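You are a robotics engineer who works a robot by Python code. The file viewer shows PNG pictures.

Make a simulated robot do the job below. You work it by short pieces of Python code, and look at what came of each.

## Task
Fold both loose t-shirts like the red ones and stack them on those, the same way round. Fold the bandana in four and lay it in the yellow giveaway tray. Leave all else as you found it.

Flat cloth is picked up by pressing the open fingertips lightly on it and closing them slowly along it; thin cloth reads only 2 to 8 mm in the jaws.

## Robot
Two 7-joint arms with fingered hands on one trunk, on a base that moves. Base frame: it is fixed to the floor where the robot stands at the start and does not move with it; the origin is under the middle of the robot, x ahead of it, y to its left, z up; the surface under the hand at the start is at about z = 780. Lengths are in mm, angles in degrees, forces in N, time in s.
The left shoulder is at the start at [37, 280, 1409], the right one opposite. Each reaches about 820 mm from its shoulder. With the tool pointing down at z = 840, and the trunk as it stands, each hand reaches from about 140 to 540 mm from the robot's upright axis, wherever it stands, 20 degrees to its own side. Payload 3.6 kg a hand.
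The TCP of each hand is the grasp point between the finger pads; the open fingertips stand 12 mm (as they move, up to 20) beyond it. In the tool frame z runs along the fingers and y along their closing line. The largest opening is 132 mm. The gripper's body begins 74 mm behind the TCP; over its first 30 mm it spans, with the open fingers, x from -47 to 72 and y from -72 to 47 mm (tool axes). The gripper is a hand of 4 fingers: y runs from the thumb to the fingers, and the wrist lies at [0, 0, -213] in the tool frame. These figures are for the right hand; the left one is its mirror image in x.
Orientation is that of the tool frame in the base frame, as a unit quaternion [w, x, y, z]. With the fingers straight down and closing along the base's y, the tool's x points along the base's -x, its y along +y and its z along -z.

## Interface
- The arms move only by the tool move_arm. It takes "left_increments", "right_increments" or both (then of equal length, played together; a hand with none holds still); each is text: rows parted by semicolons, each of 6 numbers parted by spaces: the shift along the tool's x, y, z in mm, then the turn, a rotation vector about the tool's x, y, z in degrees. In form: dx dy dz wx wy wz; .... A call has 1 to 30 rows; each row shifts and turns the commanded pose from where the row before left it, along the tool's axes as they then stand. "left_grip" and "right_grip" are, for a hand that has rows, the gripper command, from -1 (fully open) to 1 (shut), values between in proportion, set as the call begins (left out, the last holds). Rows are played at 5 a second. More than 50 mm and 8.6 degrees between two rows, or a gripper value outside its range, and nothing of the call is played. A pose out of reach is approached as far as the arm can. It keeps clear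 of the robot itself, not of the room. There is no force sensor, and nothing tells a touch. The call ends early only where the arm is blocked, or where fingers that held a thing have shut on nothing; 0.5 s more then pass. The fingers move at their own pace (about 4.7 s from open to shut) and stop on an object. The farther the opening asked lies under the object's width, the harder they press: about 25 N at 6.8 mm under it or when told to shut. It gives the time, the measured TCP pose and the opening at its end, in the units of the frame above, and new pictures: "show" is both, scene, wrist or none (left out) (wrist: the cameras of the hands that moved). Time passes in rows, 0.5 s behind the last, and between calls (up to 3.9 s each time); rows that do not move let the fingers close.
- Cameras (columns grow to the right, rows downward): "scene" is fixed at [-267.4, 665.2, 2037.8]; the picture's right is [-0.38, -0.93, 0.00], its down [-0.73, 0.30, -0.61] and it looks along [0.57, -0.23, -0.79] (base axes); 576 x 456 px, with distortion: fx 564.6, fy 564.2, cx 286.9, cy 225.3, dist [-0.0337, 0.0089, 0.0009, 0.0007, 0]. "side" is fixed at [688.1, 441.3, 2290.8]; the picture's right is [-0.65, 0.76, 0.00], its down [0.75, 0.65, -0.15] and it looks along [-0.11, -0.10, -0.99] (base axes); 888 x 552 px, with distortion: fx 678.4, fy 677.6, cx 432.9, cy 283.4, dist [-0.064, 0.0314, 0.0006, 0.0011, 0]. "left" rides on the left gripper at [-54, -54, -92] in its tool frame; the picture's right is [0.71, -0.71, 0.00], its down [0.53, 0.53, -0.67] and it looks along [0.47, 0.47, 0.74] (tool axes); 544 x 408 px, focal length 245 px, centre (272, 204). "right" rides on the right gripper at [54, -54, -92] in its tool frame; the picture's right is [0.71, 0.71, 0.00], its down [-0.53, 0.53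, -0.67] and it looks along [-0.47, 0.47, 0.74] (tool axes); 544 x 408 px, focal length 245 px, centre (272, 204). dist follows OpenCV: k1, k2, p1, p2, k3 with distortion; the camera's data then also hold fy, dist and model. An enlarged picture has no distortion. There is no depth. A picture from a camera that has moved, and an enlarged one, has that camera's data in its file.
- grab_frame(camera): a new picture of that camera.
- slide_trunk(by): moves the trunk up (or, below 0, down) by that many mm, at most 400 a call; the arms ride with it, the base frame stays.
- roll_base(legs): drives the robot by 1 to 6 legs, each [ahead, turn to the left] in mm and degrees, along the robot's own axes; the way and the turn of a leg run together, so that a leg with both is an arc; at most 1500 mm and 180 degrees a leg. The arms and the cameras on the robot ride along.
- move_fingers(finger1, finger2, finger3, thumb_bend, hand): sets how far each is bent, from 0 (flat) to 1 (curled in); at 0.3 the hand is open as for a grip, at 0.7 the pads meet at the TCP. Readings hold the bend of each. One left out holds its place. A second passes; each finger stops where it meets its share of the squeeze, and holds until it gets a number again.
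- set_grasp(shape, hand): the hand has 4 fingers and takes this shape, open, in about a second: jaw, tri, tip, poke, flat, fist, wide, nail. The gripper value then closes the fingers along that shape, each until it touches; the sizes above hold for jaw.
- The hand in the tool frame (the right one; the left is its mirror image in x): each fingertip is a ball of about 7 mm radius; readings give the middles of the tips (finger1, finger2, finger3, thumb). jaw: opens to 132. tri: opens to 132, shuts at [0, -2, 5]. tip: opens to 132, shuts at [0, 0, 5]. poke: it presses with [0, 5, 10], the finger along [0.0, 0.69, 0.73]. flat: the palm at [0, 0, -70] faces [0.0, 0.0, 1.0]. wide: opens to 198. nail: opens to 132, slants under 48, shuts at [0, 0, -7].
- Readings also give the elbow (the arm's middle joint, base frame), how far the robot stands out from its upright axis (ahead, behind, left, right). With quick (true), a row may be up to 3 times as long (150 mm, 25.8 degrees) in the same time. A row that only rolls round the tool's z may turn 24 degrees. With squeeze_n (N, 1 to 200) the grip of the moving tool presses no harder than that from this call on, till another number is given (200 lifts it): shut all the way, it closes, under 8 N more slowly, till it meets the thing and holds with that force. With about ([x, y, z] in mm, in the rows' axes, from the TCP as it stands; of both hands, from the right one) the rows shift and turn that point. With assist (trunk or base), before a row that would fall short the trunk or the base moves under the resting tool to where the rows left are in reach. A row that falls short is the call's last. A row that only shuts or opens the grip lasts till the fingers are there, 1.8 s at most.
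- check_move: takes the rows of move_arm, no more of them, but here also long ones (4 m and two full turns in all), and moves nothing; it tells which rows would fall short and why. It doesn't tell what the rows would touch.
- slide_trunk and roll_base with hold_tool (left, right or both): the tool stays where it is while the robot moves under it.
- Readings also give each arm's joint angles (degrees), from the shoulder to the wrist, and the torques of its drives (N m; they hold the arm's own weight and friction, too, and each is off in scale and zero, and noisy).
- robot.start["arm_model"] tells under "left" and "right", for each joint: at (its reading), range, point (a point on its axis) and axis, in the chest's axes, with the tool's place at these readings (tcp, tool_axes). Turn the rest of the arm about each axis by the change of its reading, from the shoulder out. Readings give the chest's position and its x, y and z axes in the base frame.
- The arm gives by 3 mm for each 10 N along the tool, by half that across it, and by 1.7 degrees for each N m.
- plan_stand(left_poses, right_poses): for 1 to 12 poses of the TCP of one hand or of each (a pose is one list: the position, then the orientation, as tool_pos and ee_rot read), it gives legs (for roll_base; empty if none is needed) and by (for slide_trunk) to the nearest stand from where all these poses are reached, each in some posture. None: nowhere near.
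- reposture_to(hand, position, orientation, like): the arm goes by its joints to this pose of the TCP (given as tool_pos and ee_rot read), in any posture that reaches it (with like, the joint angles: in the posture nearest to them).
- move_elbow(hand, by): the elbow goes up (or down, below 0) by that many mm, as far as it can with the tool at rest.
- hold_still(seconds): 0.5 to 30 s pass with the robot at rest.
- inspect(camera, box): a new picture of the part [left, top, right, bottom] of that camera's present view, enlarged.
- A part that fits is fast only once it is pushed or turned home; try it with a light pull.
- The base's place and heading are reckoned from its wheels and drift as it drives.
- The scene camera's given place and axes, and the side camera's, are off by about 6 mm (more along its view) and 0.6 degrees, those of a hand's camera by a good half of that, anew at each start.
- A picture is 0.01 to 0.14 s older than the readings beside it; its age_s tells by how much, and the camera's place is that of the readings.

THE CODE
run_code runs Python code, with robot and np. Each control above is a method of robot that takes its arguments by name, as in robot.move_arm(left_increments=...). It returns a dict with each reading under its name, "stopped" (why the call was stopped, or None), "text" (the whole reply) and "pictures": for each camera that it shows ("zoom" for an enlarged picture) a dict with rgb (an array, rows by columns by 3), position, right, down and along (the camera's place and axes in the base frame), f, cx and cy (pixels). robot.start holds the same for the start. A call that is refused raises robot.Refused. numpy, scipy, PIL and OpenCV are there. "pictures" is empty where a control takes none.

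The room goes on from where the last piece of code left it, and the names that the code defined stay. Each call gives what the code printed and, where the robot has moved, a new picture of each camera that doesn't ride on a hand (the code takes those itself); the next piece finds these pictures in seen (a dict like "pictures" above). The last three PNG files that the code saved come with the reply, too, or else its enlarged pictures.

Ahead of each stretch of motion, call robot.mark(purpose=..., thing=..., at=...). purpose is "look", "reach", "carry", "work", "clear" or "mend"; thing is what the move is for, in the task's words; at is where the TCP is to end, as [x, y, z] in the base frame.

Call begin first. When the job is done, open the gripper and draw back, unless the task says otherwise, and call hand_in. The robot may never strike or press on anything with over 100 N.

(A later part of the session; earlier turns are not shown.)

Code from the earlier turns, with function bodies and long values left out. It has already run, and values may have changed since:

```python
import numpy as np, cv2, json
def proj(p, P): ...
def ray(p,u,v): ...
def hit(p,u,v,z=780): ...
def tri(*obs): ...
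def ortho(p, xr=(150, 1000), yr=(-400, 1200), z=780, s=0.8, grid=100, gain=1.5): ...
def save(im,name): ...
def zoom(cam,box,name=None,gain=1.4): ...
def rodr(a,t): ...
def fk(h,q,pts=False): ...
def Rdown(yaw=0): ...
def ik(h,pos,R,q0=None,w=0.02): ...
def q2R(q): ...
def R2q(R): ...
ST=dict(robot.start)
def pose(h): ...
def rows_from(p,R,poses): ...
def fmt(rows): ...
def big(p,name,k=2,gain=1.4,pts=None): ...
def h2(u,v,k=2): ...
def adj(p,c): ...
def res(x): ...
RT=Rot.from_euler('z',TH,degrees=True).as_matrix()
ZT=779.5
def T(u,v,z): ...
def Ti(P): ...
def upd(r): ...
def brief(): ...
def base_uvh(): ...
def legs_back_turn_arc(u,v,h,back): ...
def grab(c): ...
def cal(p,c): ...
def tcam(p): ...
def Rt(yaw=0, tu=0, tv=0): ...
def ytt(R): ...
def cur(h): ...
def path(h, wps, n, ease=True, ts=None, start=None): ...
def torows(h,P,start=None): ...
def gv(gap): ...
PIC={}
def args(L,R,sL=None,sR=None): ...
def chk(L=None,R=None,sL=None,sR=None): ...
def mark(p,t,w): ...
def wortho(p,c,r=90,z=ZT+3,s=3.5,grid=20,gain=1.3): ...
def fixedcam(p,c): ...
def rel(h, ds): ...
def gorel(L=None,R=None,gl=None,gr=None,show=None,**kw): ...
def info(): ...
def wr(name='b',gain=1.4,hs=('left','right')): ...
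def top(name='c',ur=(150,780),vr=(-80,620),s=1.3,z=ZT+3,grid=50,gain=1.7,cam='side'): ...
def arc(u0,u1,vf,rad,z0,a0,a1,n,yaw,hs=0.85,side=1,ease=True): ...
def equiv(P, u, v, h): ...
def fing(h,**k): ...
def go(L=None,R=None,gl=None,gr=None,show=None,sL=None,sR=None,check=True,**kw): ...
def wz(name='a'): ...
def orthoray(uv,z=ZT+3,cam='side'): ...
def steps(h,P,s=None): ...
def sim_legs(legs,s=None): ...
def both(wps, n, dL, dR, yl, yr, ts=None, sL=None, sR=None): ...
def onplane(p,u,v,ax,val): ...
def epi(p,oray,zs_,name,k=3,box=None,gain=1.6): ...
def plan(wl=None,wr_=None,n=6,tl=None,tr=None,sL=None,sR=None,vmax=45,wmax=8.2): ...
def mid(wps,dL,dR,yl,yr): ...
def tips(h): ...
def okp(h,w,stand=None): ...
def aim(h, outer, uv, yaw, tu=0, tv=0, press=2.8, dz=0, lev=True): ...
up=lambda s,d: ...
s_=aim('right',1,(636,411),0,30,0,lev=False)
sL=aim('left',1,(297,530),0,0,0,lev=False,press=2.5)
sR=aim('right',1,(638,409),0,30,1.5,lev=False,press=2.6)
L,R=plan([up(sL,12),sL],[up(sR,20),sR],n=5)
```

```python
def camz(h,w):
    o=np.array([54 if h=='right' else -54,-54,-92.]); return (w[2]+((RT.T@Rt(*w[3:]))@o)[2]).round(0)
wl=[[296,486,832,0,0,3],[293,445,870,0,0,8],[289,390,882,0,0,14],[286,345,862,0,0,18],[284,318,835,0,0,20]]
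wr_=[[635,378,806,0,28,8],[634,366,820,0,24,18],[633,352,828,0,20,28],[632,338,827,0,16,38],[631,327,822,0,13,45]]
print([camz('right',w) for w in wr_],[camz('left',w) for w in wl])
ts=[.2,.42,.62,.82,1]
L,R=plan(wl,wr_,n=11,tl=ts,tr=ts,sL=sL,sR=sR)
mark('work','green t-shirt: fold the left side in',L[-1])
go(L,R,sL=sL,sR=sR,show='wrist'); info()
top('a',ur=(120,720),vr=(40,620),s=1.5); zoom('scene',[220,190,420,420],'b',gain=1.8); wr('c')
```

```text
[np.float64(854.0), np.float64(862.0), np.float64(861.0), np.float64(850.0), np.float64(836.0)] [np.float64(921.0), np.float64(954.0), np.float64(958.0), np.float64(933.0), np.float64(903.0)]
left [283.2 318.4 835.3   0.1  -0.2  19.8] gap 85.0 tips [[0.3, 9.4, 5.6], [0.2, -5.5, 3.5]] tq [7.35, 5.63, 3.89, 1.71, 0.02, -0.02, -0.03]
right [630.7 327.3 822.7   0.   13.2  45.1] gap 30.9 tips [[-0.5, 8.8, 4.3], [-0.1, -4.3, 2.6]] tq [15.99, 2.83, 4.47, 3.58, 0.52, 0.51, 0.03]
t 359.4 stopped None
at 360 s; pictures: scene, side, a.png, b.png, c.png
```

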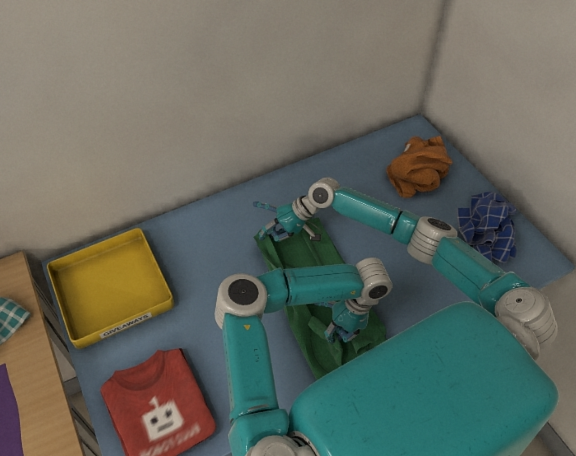

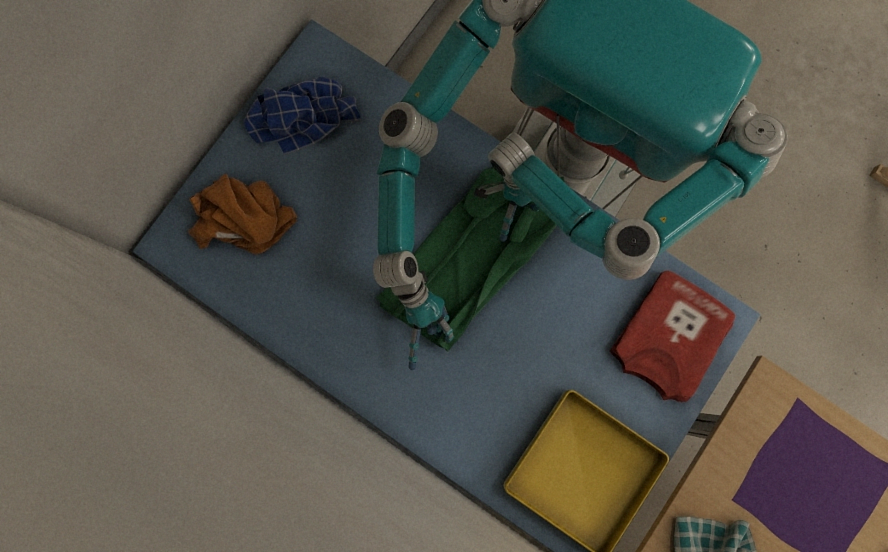

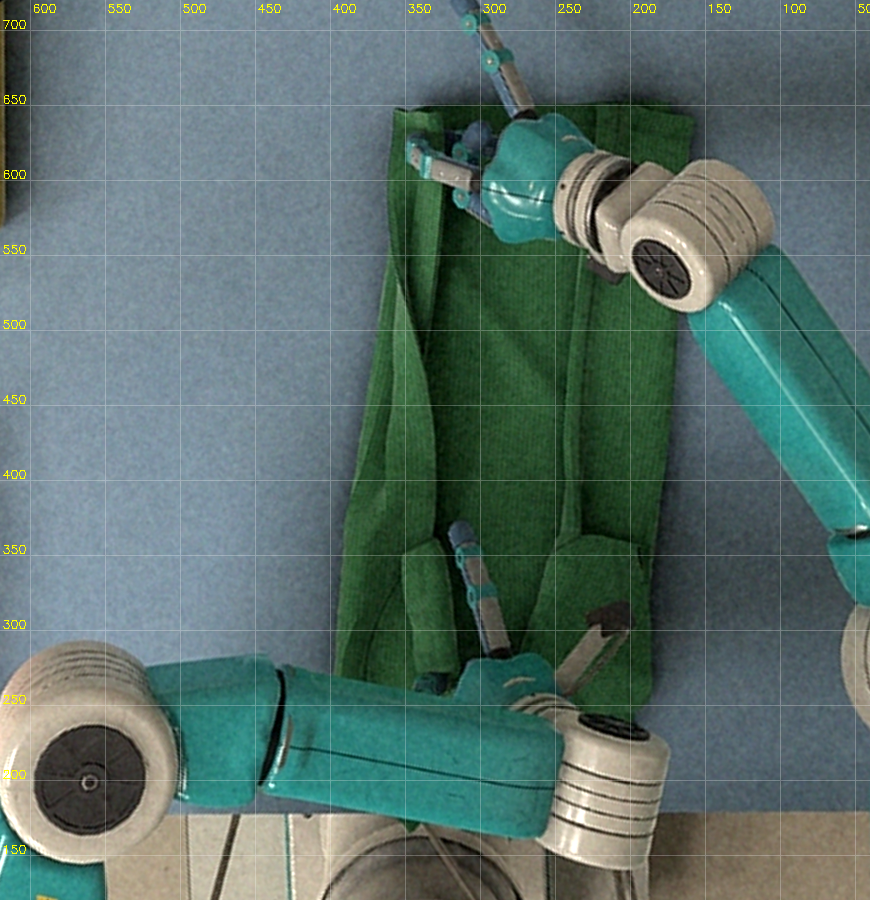

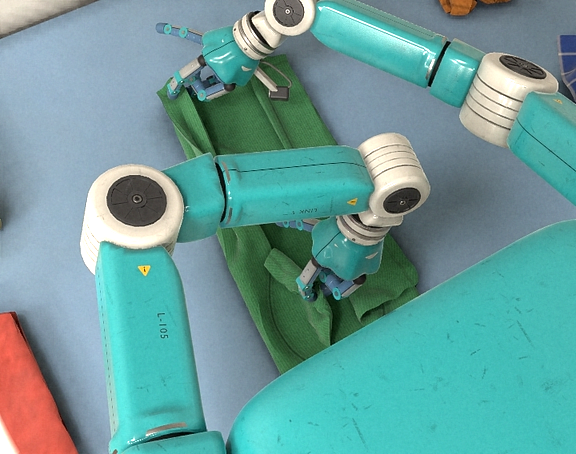

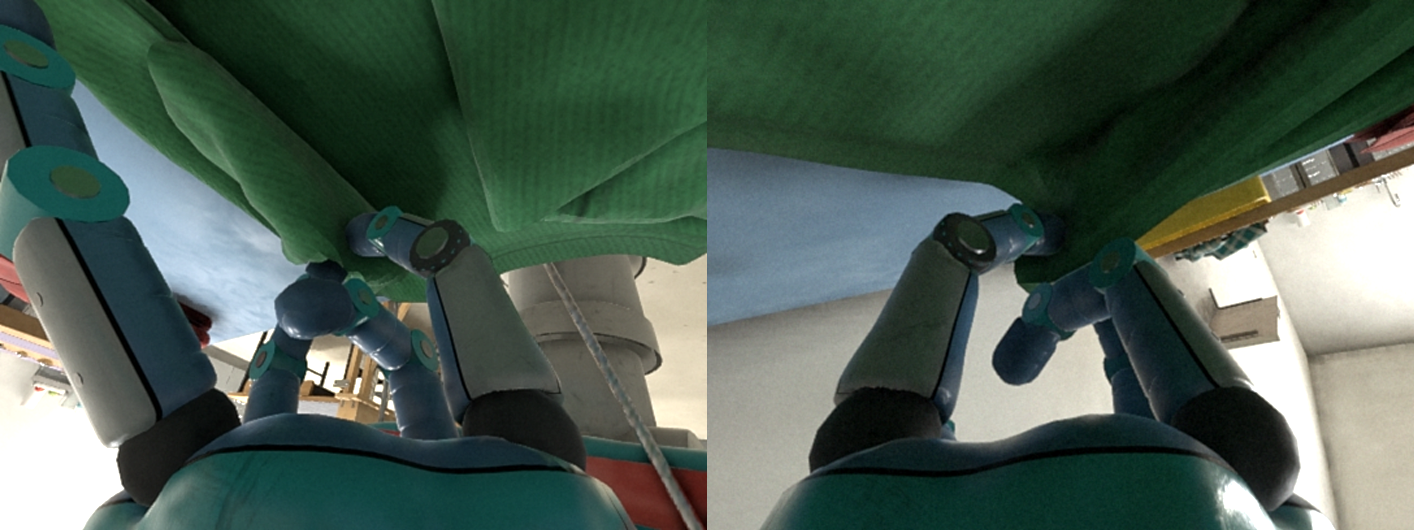

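```python
for tv in(24,18,12,5):
    L,R=plan([[282,288,823,0,0,tv]],[[629,296,817,0,10,53]],n=4)
    if chk(L,R): break
print(tv,camz('right',R[-1]))
mark('work','green t-shirt: fold the left side in',L[-1])
go(L,R,show='wrist'); info()
top('a',ur=(120,720),vr=(40,620),s=1.5); zoom('scene',[220,190,420,420],'b',gain=1.8); wr('c')
```

```text
24 820.0
left [282.  290.5 823.8  -0.2   0.4  23.6] gap 85.0 tips [[0.3, 9.4, 5.6], [0.2, -5.5, 3.5]] tq [7.12, 4.34, 3.7, 2.07, 0.0, 0.02, -0.14]
right [629.9 295.5 816.7  -0.2  10.   52.8] gap 30.9 tips [[-0.5, 8.8, 4.3], [-0.1, -4.3, 2.6]] tq [16.71, 2.77, 3.83, 3.33, 0.77, 0.26, 0.02]
t 361.6 stopped None
at 362 s; pictures: scene, side, a.png, b.png, c.png
```

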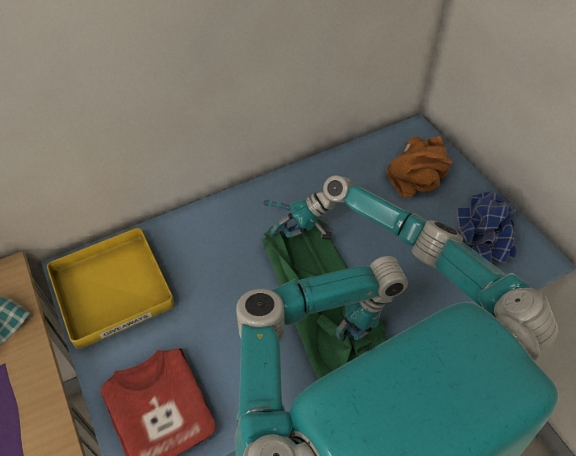

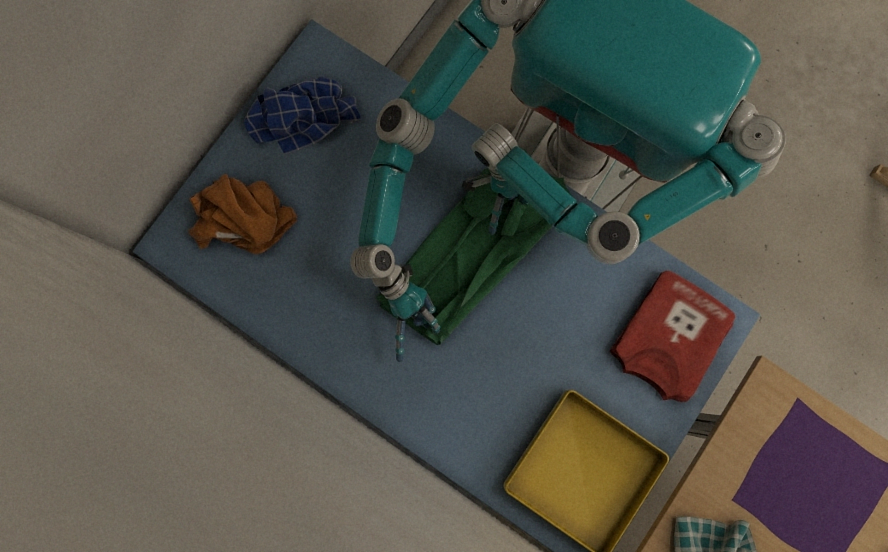

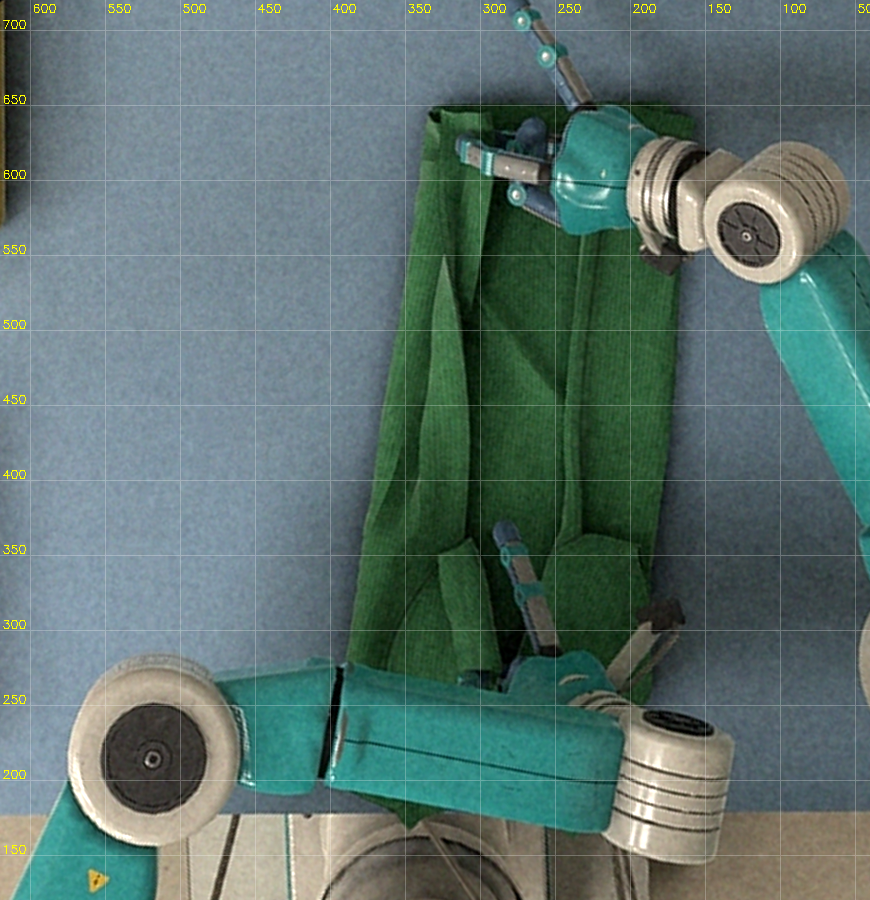

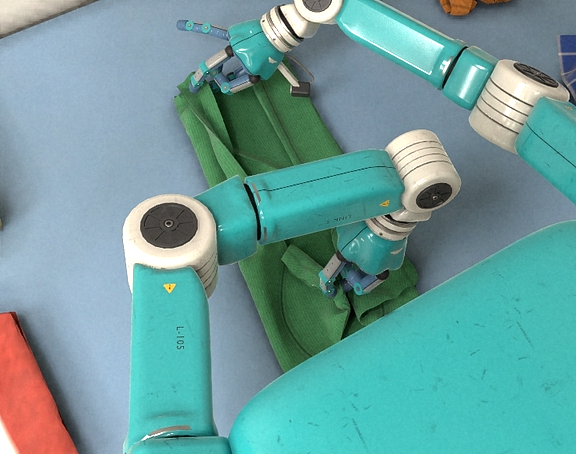

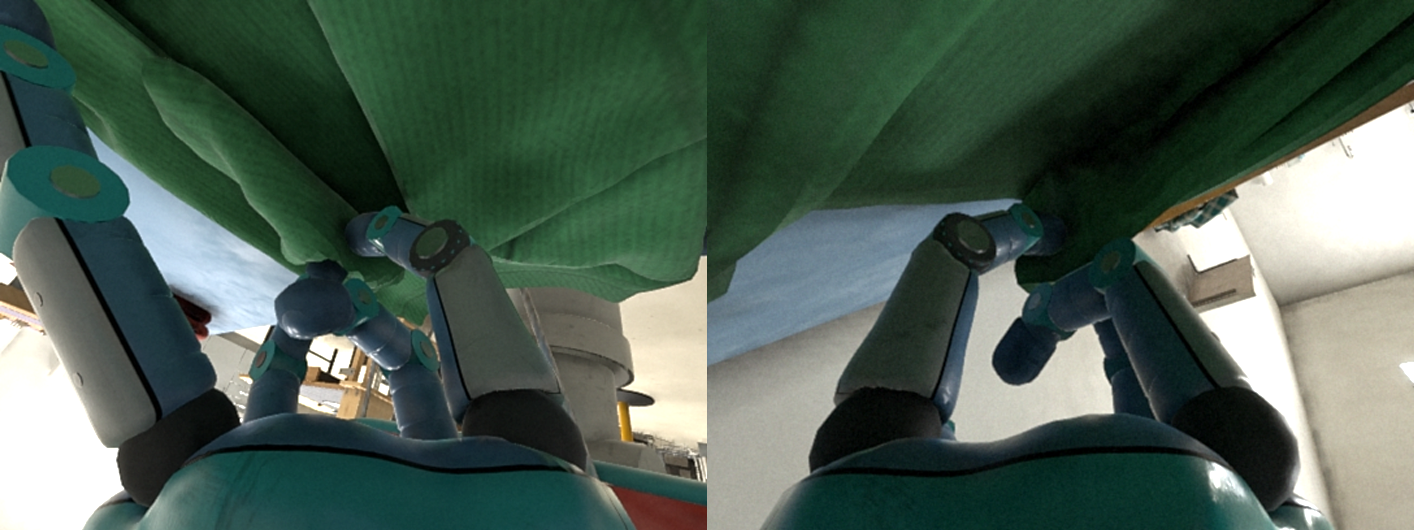

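```python
mark('clear','green t-shirt',[600,150,880])
fing('right',finger2=0.54,thumb_bend=0.66); fing('left',finger2=0.54,thumb_bend=0.6)
L,R=plan([[284,284,850,0,0,16],[330,330,895,0,4,5],[480,420,895,0,15,0]],[[628,268,828,0,12,50],[624,225,860,0,18,32],[600,120,885,0,24,0]],n=11,tl=[.25,.55,1],tr=[.25,.55,1])
go(L,R,show='wrist'); info()
top('a',ur=(120,720),vr=(40,620),s=1.5); zoom('scene',[220,190,420,420],'b',gain=1.8);
```

```text
right [1.0, 0.54, 0.01, 0.69] [[-17.0, 0.0, -37.5], [0.0, 32.3, 5.1], [-98.3, -0.5, -10.5], [0.3, -9.2, 2.3]]
left [0.0, 0.54, 1.0, 0.6] [[-99.4, -0.2, -11.1], [-0.6, 31.9, 4.5], [-16.6, -0.9, -38.4], [1.1, -21.5, 5.7]]
left [480.2 419.8 894.9   0.2  14.6   0.2] gap 87.7 tips [[-0.4, 33.0, 5.3], [0.9, -22.8, 4.6]] tq [9.84, 5.54, 4.22, 1.11, -0.08, -0.16, -0.19]
right [600.1 119.9 884.6   0.1  23.9   0. ] gap 30.6 tips [[0.3, 33.4, 5.6], [0.3, -9.2, 2.3]] tq [14.32, 3.91, 6.36, 0.43, -0.19, 0.29, -0.02]
t 367.4 stopped None
at 367 s; pictures: scene, side, a.png, b.png
```

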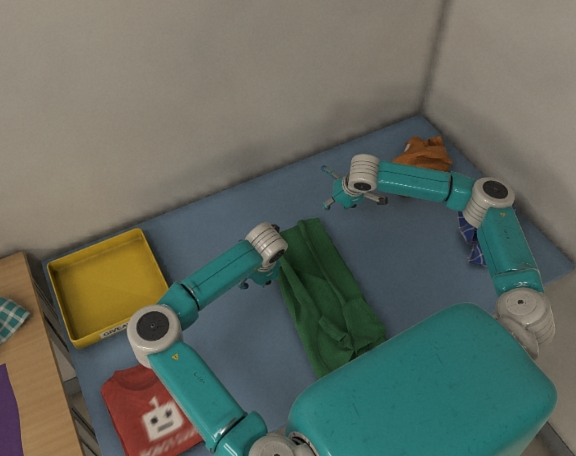

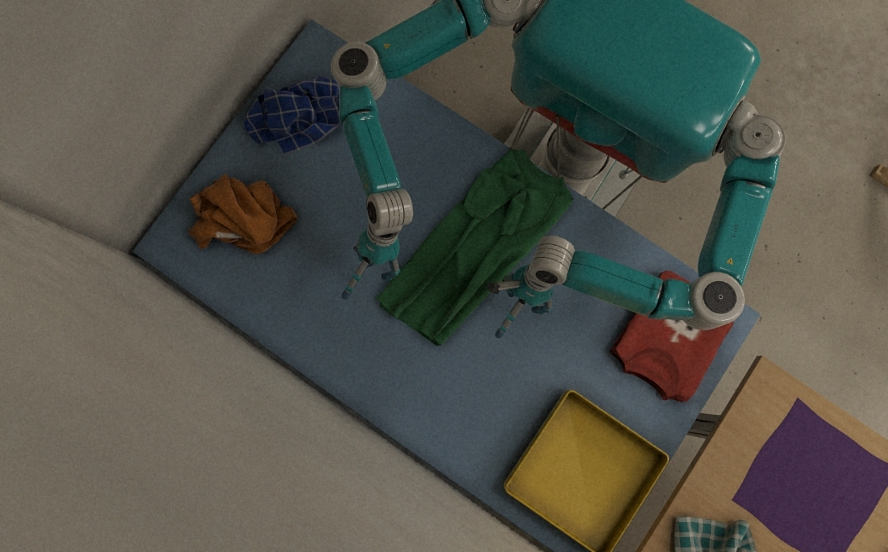

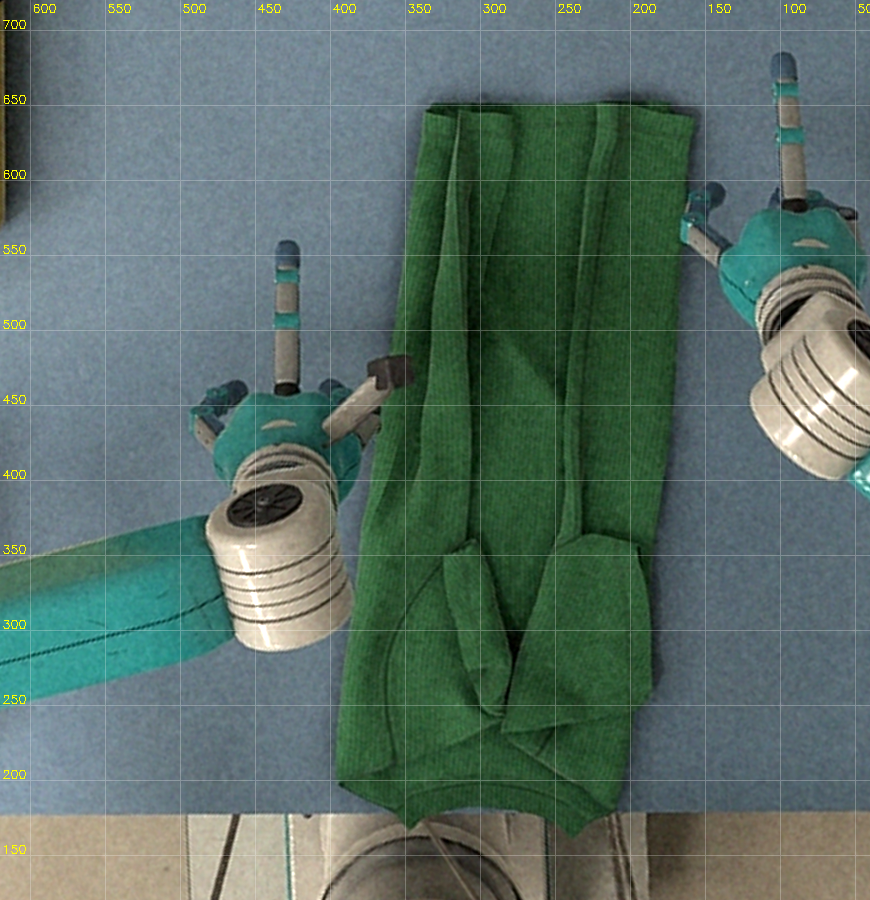

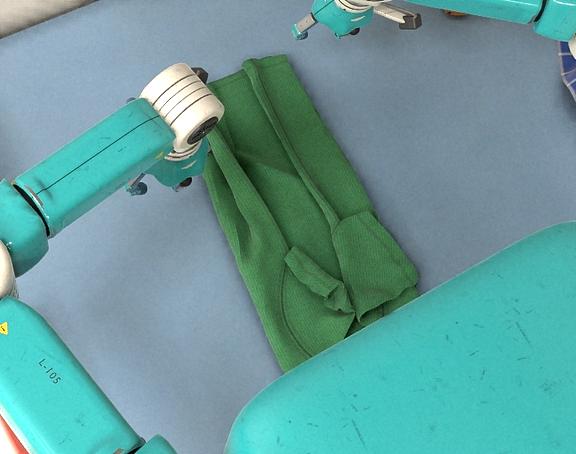

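```python
top('a',ur=(150,680),vr=(130,420),s=2.0,grid=0,gain=2.1)
zoom('right',[330,150,520,330],'b',gain=1.9)
zoom('scene',[270,210,400,380],'c',gain=1.9);
```

```text
at 367 s; pictures: a.png, b.png, c.png
```

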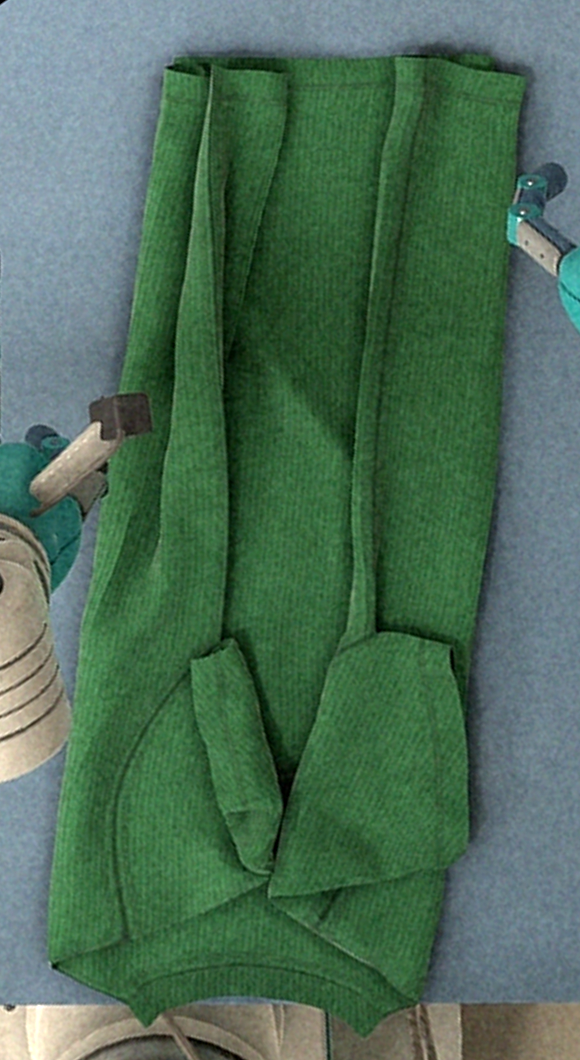

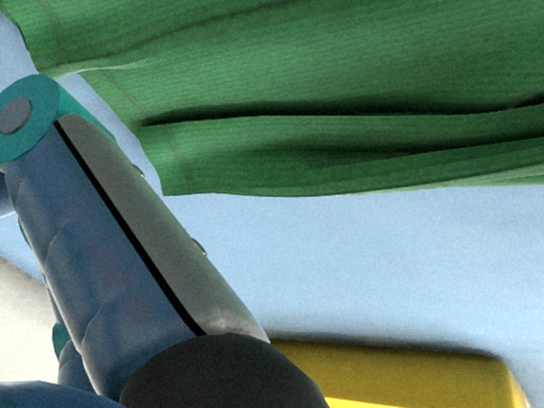

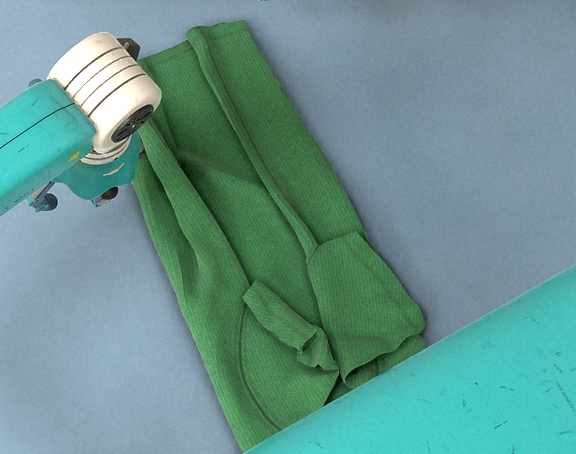

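```python
mark('work','green t-shirt: smooth the left flap',[575,275,812])
r=upd(robot.roll_base(legs=[[62,-7]])); brief(); print(r.get('cut short'))
L,_=plan([[545,378,835,-8,5,0],[555,345,813,-12,4,0],[572,285,810,-20,4,0],[585,280,830,-35,3,0],[612,322,842,-70,1,0]],None,n=16,tl=[.2,.34,.58,.7,1])
R=np.r_[np.tile(cur('right'),(6,1)),path('right',[[628,100,872,-35,10,0],[618,168,842,-70,2,0]],len(L)-6)]
print(steps('right',R))
go(L,R,show='wrist'); info()
save(np.hstack([wortho(PIC['left'],(620,315),r=70,s=4,z=ZT+8),wortho(PIC['right'],(620,180),r=70,s=4,z=ZT+8)]),'b')
top('a',ur=(120,720),vr=(40,520),s=1.5);
```

```text
left uvz [548.1 361.9 895.5] zaxis [ 0.25 -0.03 -0.97] yaw -6.8 gap 87.7 q [91.4, 36.3, -73.7, 96.4, -101.1, 85.7, -12.8] elbow [ 431.  651. 1107.]
right uvz [630.9  49.  884.5] zaxis [ 0.4  -0.05 -0.91] yaw -6.9 gap 30.6 q [73.9, 50.4, -58.1, 88.4, 64.2, -81.8, -36.6] elbow [ 324. -128. 1053.]
t 369.0 base uv [ 41.8 341.7] h -4.9 chest [  57.  337. 1071.] bow 3.7 stopped None
None
(np.float64(11.3), np.float64(5.8))
left [611.9 321.9 842.3 -70.    1.1  -0. ] gap 87.7 tips [[-0.4, 33.0, 5.3], [0.9, -22.8, 4.6]] tq [11.38, 5.55, 3.16, 1.1, 0.17, -0.1, -0.17]
right [617.6 167.8 842.4 -69.9   2.1   0.1] gap 30.6 tips [[0.3, 33.4, 5.6], [0.3, -9.2, 2.3]] tq [15.85, 2.75, 4.8, 2.26, 0.0, 0.13, 0.04]
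t 373.6 stopped None
at 374 s; pictures: scene, side, b.png, a.png
```

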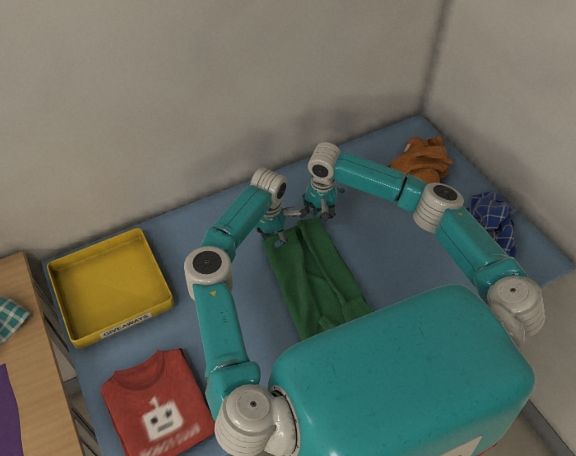

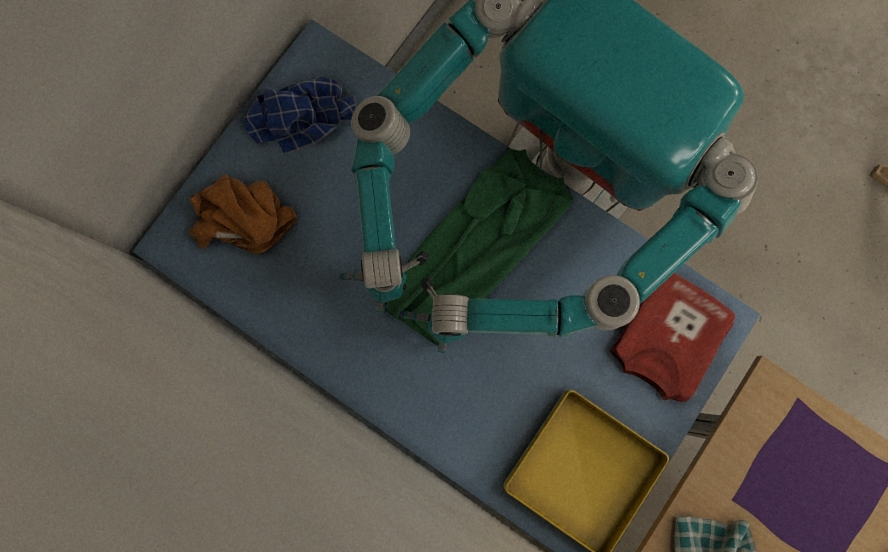

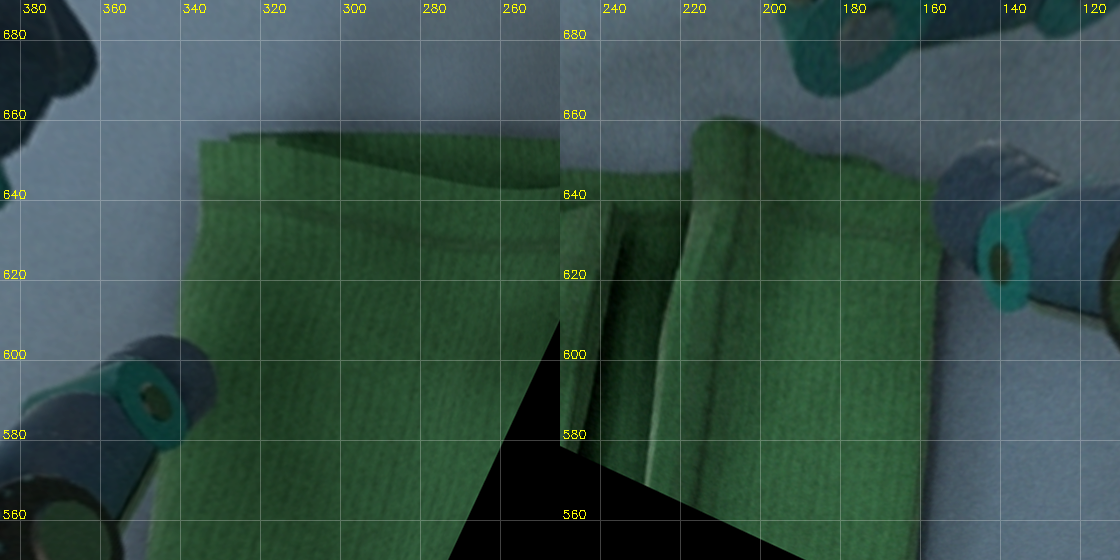

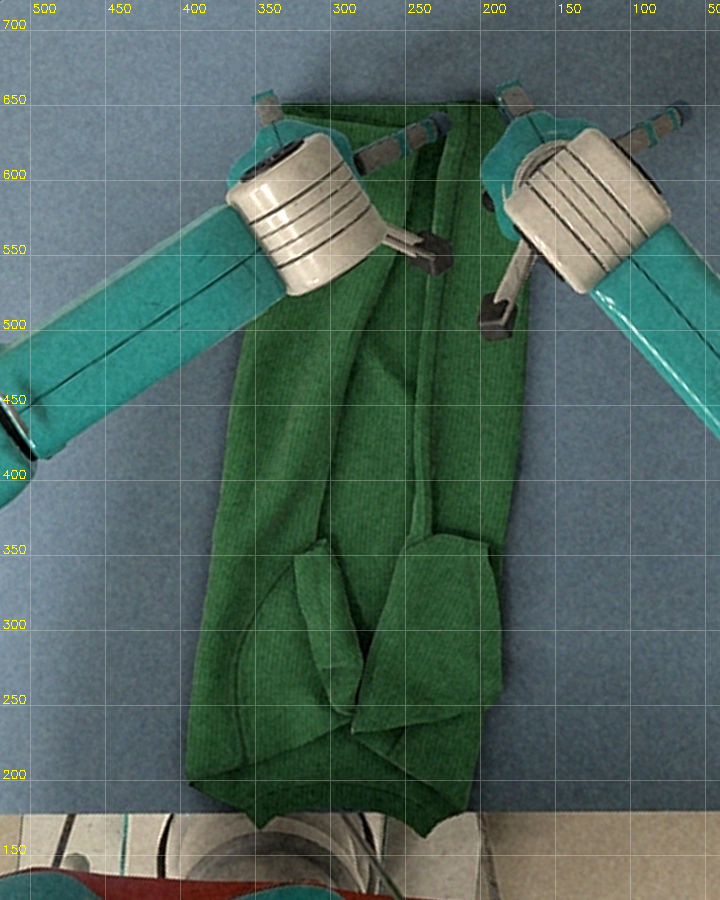

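```python
fing('left',thumb_bend=0.655)
sL=aim('left',1,(649,326),-70,0.5,0,lev=False,press=2.6,dz=.8); sR=aim('right',1,(642,184),-70,2.2,0.8,lev=False,press=2.8,dz=.8)
mark('reach','green t-shirt: hem',sL)
L,R=plan([up(sL,16),sL],[up(sR,18),sR],n=5); go(L,R); print(tips('left')[1::2].round(1),tips('right')[1::2].round(1))
mark('work','green t-shirt: hem',sL)
fing('left',finger2=0.745,thumb_bend=0.73); fing('right',finger2=0.745,thumb_bend=0.72); wz('a')
```

```text
left [0.0, 0.54, 1.0, 0.65] [[-99.4, -0.2, -11.1], [-0.4, 33.0, 5.3], [-16.6, -0.9, -38.4], [0.1, -14.9, 5.3]]
[[648.1 326.1 793.2]
 [603.9 310.6 792.4]] [[642.3 182.9 789.1]
 [602.1 169.4 789.8]]
left [0.0, 0.66, 1.0, 0.74] [[-99.4, -0.2, -11.1], [0.0, 12.9, 4.8], [-16.6, -0.9, -38.4], [0.0, -3.0, 2.0]]
right [1.0, 0.67, 0.01, 0.72] [[-17.0, 0.0, -37.5], [-0.2, 10.4, 5.0], [-98.3, -0.5, -10.5], [0.3, -3.6, 1.8]]
at 379 s; pictures: scene, side, a.png
```

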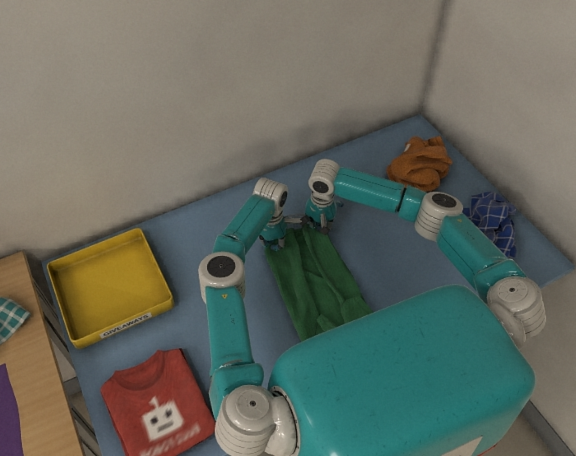

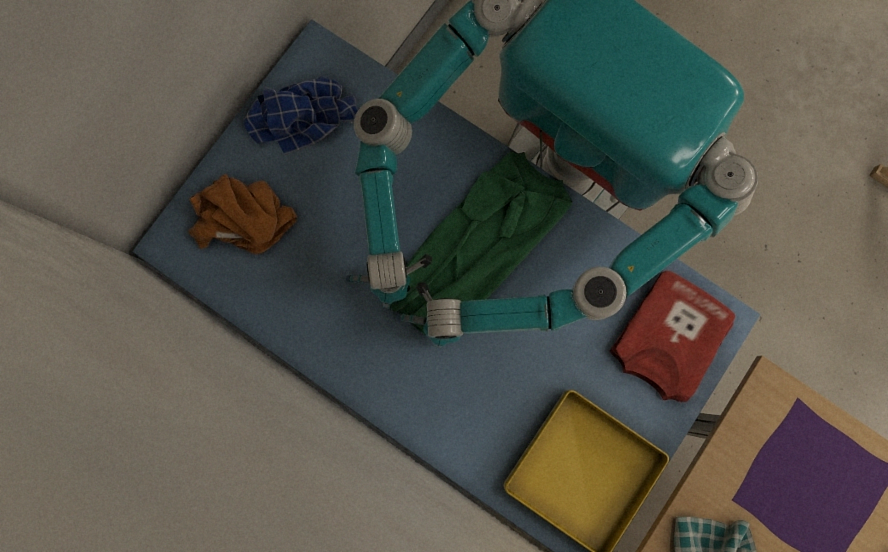

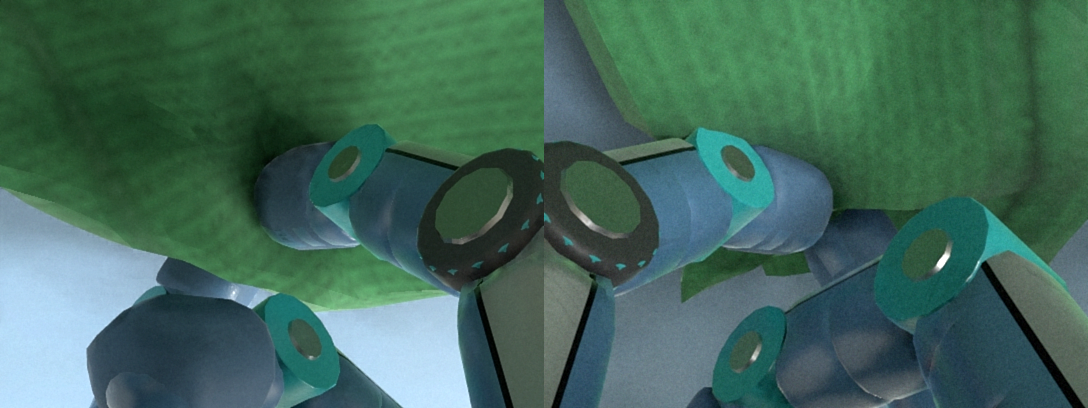

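```python
eL=[sL[0]+2,sL[1],sL[2]+28,-70,4,0]; eR=[sR[0]+2,sR[1],sR[2]+28,-70,4,0]
L,R=plan([eL],[eR],n=3,sL=sL,sR=sR); go(L,R,sL=sL,sR=sR,show='wrist'); info(); wr('b',gain=1.7); wz('a')
zoom('scene',[255,190,355,270],'c',gain=2);
```

```text
left [619.4 315.  821.9 -70.1   3.8  -0. ] gap 84.8 tips [[0.4, 10.1, 6.1], [0.2, -5.0, 2.4]] tq [11.38, 5.61, 2.78, 0.98, 0.02, -0.12, -0.22]
right [612.9 171.8 818.3 -70.3   3.5  -0.1] gap 29.8 tips [[-0.1, 9.7, 5.5], [0.0, -4.2, 2.3]] tq [16.67, 2.62, 5.17, 1.94, 0.09, 0.02, -0.02]
t 379.9 stopped None
at 380 s; pictures: scene, side, b.png, a.png, c.png
```

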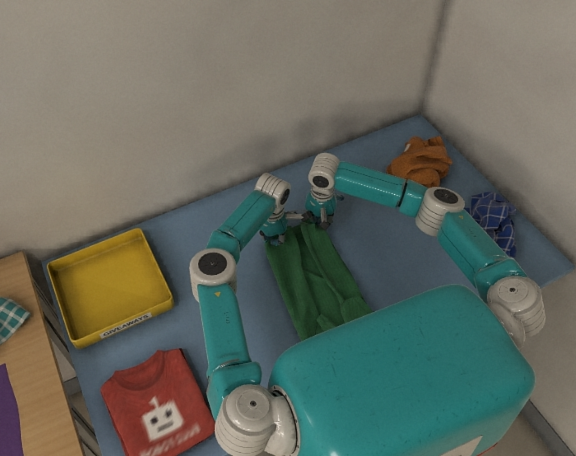

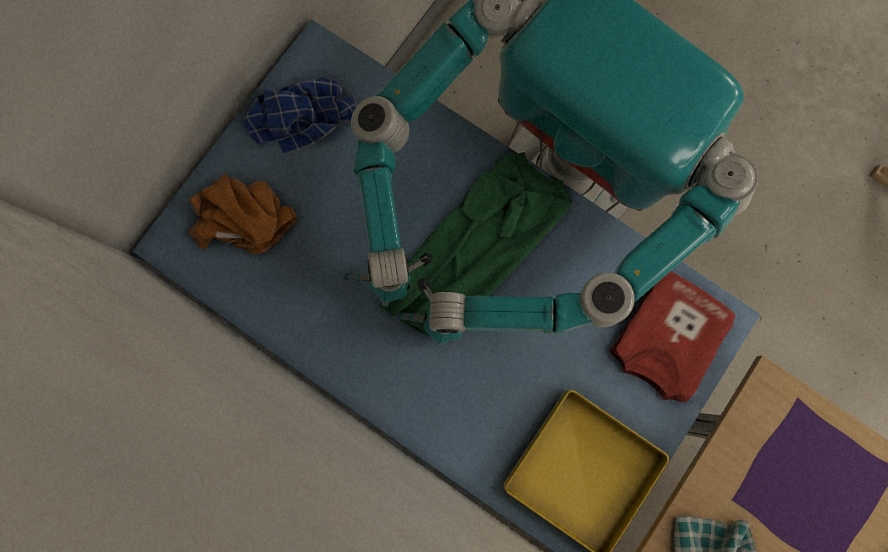

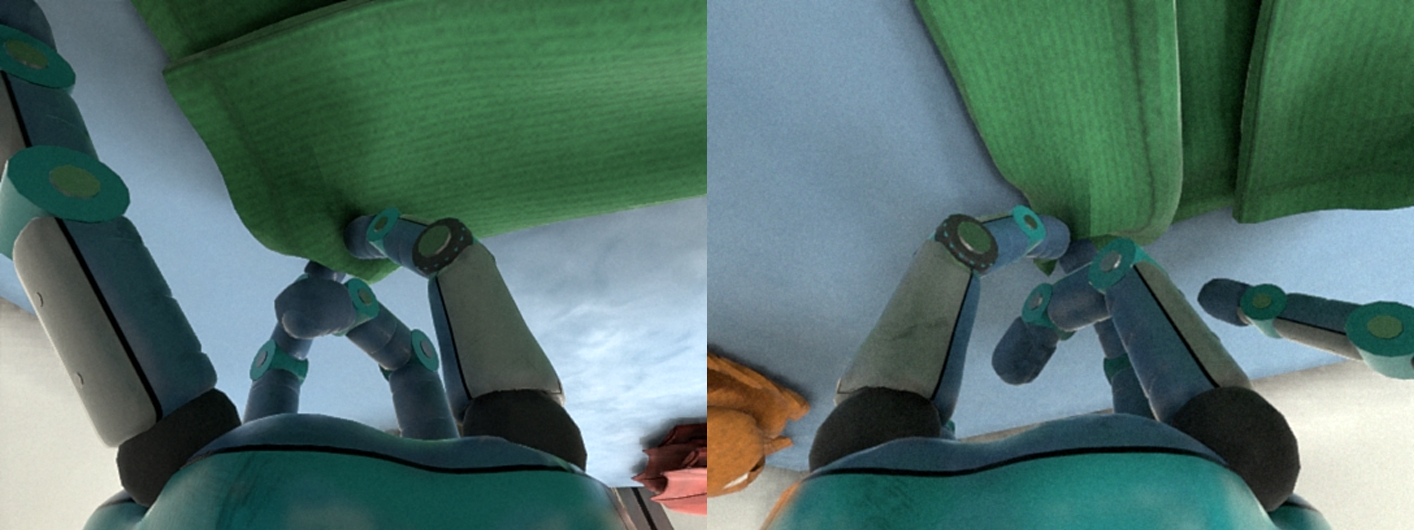

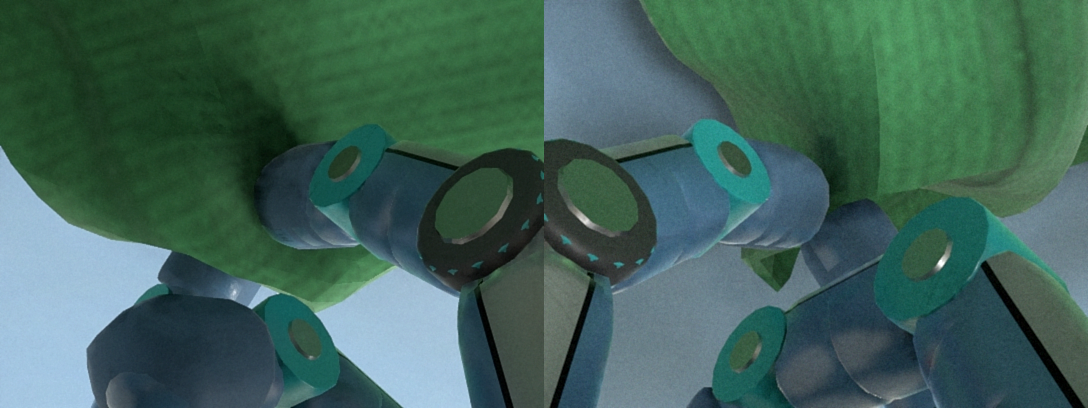

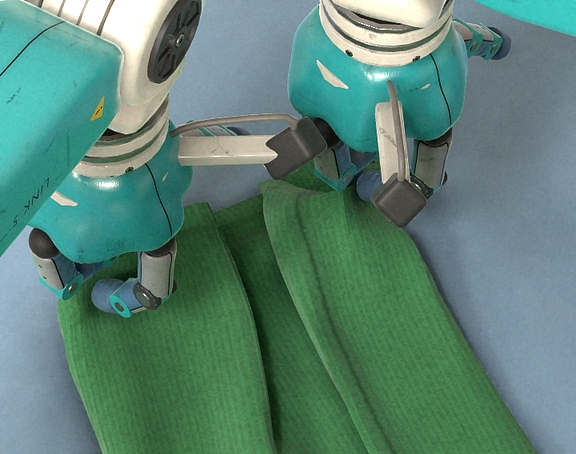

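```python
dL,dR=(3,72,2),(-3,-72,-2)
wl,wr_=mid([[614,245,870,12],[592,249,925,22]],dL,dR,-70,-70)
L,R=plan(wl,wr_,6); mark('work','green t-shirt: fold in half',L[-1]); go(L,R,show='wrist'); info(); wr('b',gain=1.7)
top('a',ur=(120,720),vr=(40,520),s=1.5);
```

```text
left [594.8 321.  927.4 -70.   22.1  -0.2] gap 84.6 tips [[0.4, 10.1, 6.1], [0.2, -5.0, 2.4]] tq [10.11, 5.69, 4.05, 0.31, -0.11, -0.18, -0.2]
right [587.9 176.8 922.3 -69.8  22.2   0.2] gap 29.8 tips [[-0.1, 9.7, 5.5], [0.0, -4.2, 2.3]] tq [14.62, 2.77, 6.11, 0.84, -0.1, 0.12, -0.06]
t 381.5 stopped None
at 382 s; pictures: scene, side, b.png, a.png
```

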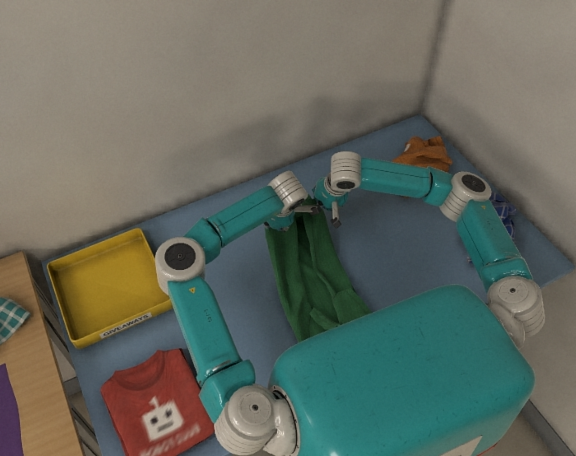

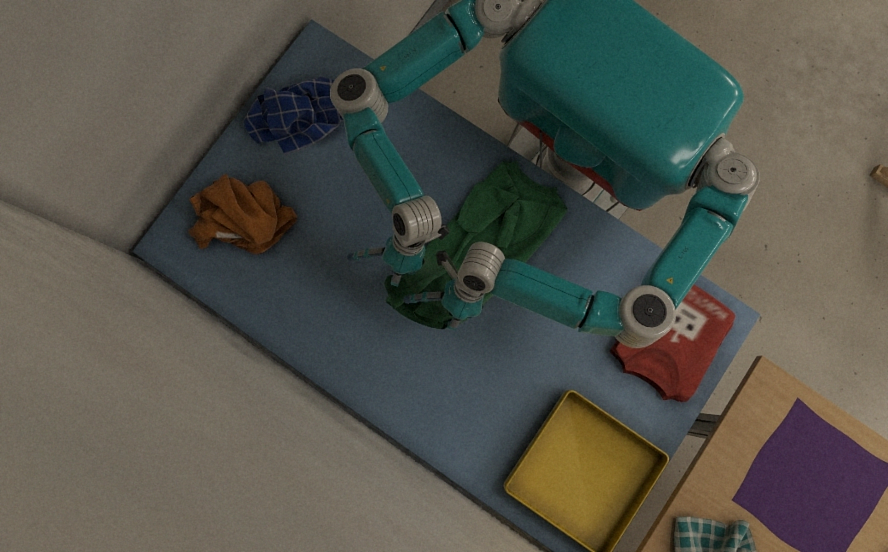

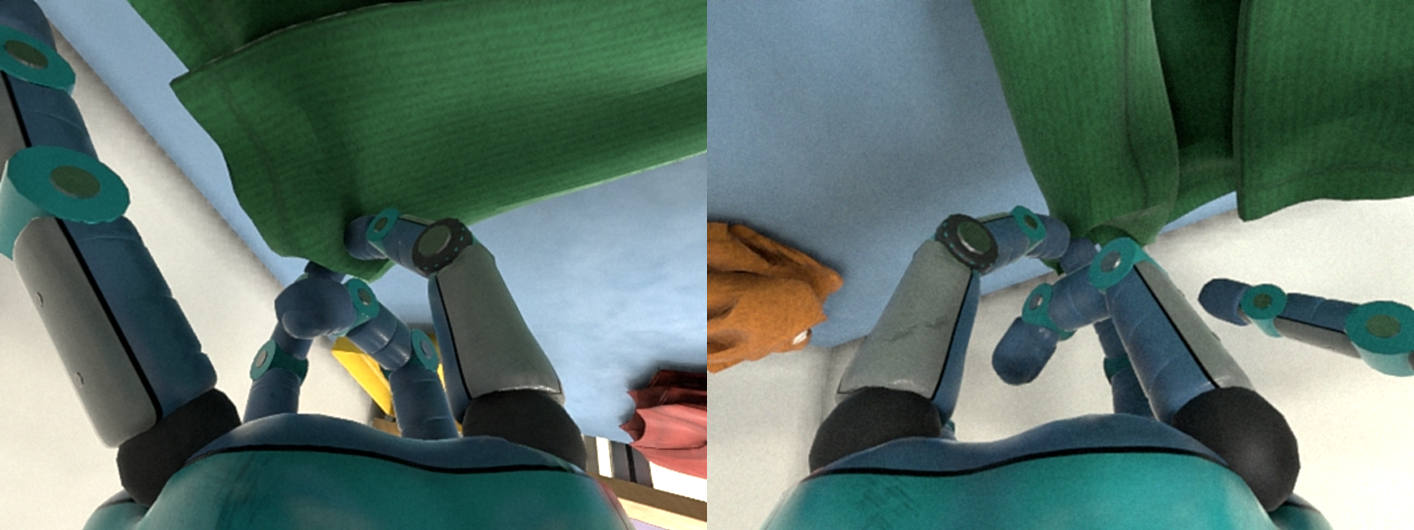

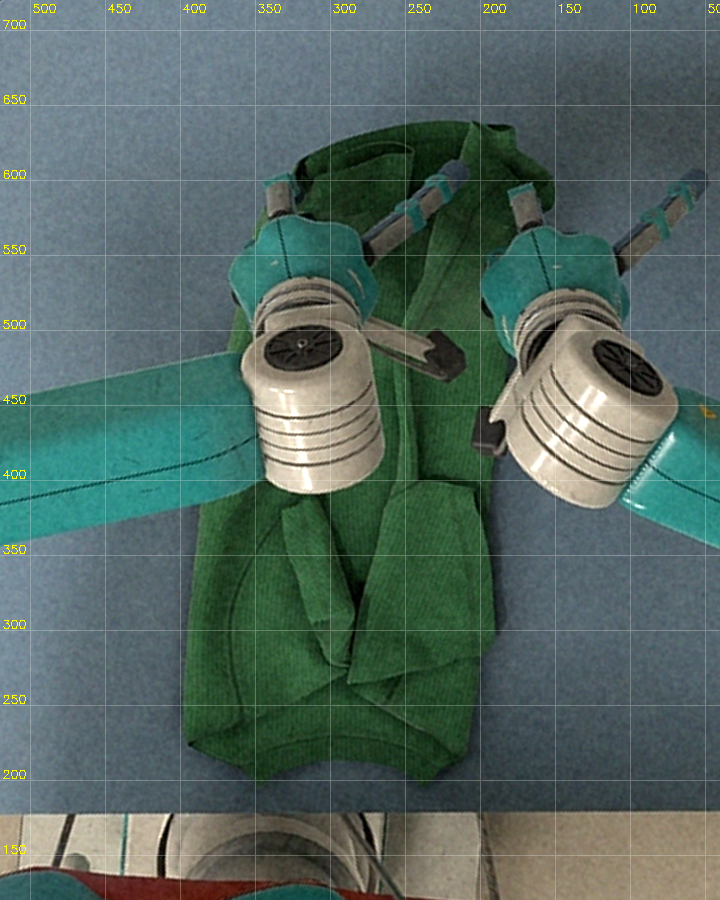

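```python
mark('work','green t-shirt: fold in half',[358,270,925])
r=upd(robot.roll_base(legs=[[-235,0]])); brief()
dL,dR=(3,79,2),(-3,-79,-2)
wl,wr_=mid([[318,284,885,42],[285,294,838,60]],dL,dR,-70,-70)
L,R=plan(wl,wr_,8); mark('work','green t-shirt: fold in half',L[-1]); go(L,R,show='wrist'); info(); wr('b',gain=1.7)
top('a',ur=(120,560),vr=(90,520),s=2); zoom('scene',[250,250,420,420],'c',gain=1.9);
```

```text
left uvz [362.2 340.5 926.8] zaxis [ 0.38 -0.   -0.93] yaw -68.7 gap 84.6 q [99.2, 29.0, -77.9, 83.4, -103.0, 83.2, -79.1] elbow [ 199.  619. 1136.]
right uvz [355.2 196.1 922.2] zaxis [ 0.37  0.   -0.93] yaw -68.4 gap 29.8 q [78.1, 37.1, -53.0, 94.1, 62.8, -95.2, 40.4] elbow [ 127.  -42. 1047.]
t 384.2 base uv [-188.4  361.7] h -5.0 chest [-175.  357. 1070.] bow 3.8 stopped None
left [288.3 373.2 840.2 -70.1  59.9   0. ] gap 84.6 tips [[0.4, 10.1, 6.1], [0.1, -3.6, 2.5]] tq [7.69, 4.86, 3.54, 1.21, -0.21, 0.11, -0.1]
right [281.8 215.9 836.6 -70.1  60.   -0. ] gap 29.6 tips [[-0.1, 9.7, 5.5], [0.2, -2.5, 2.3]] tq [11.67, 1.9, 5.07, 2.65, -0.83, -0.09, -0.06]
t 386.4 stopped None
at 387 s; pictures: scene, side, b.png, a.png, c.png
```

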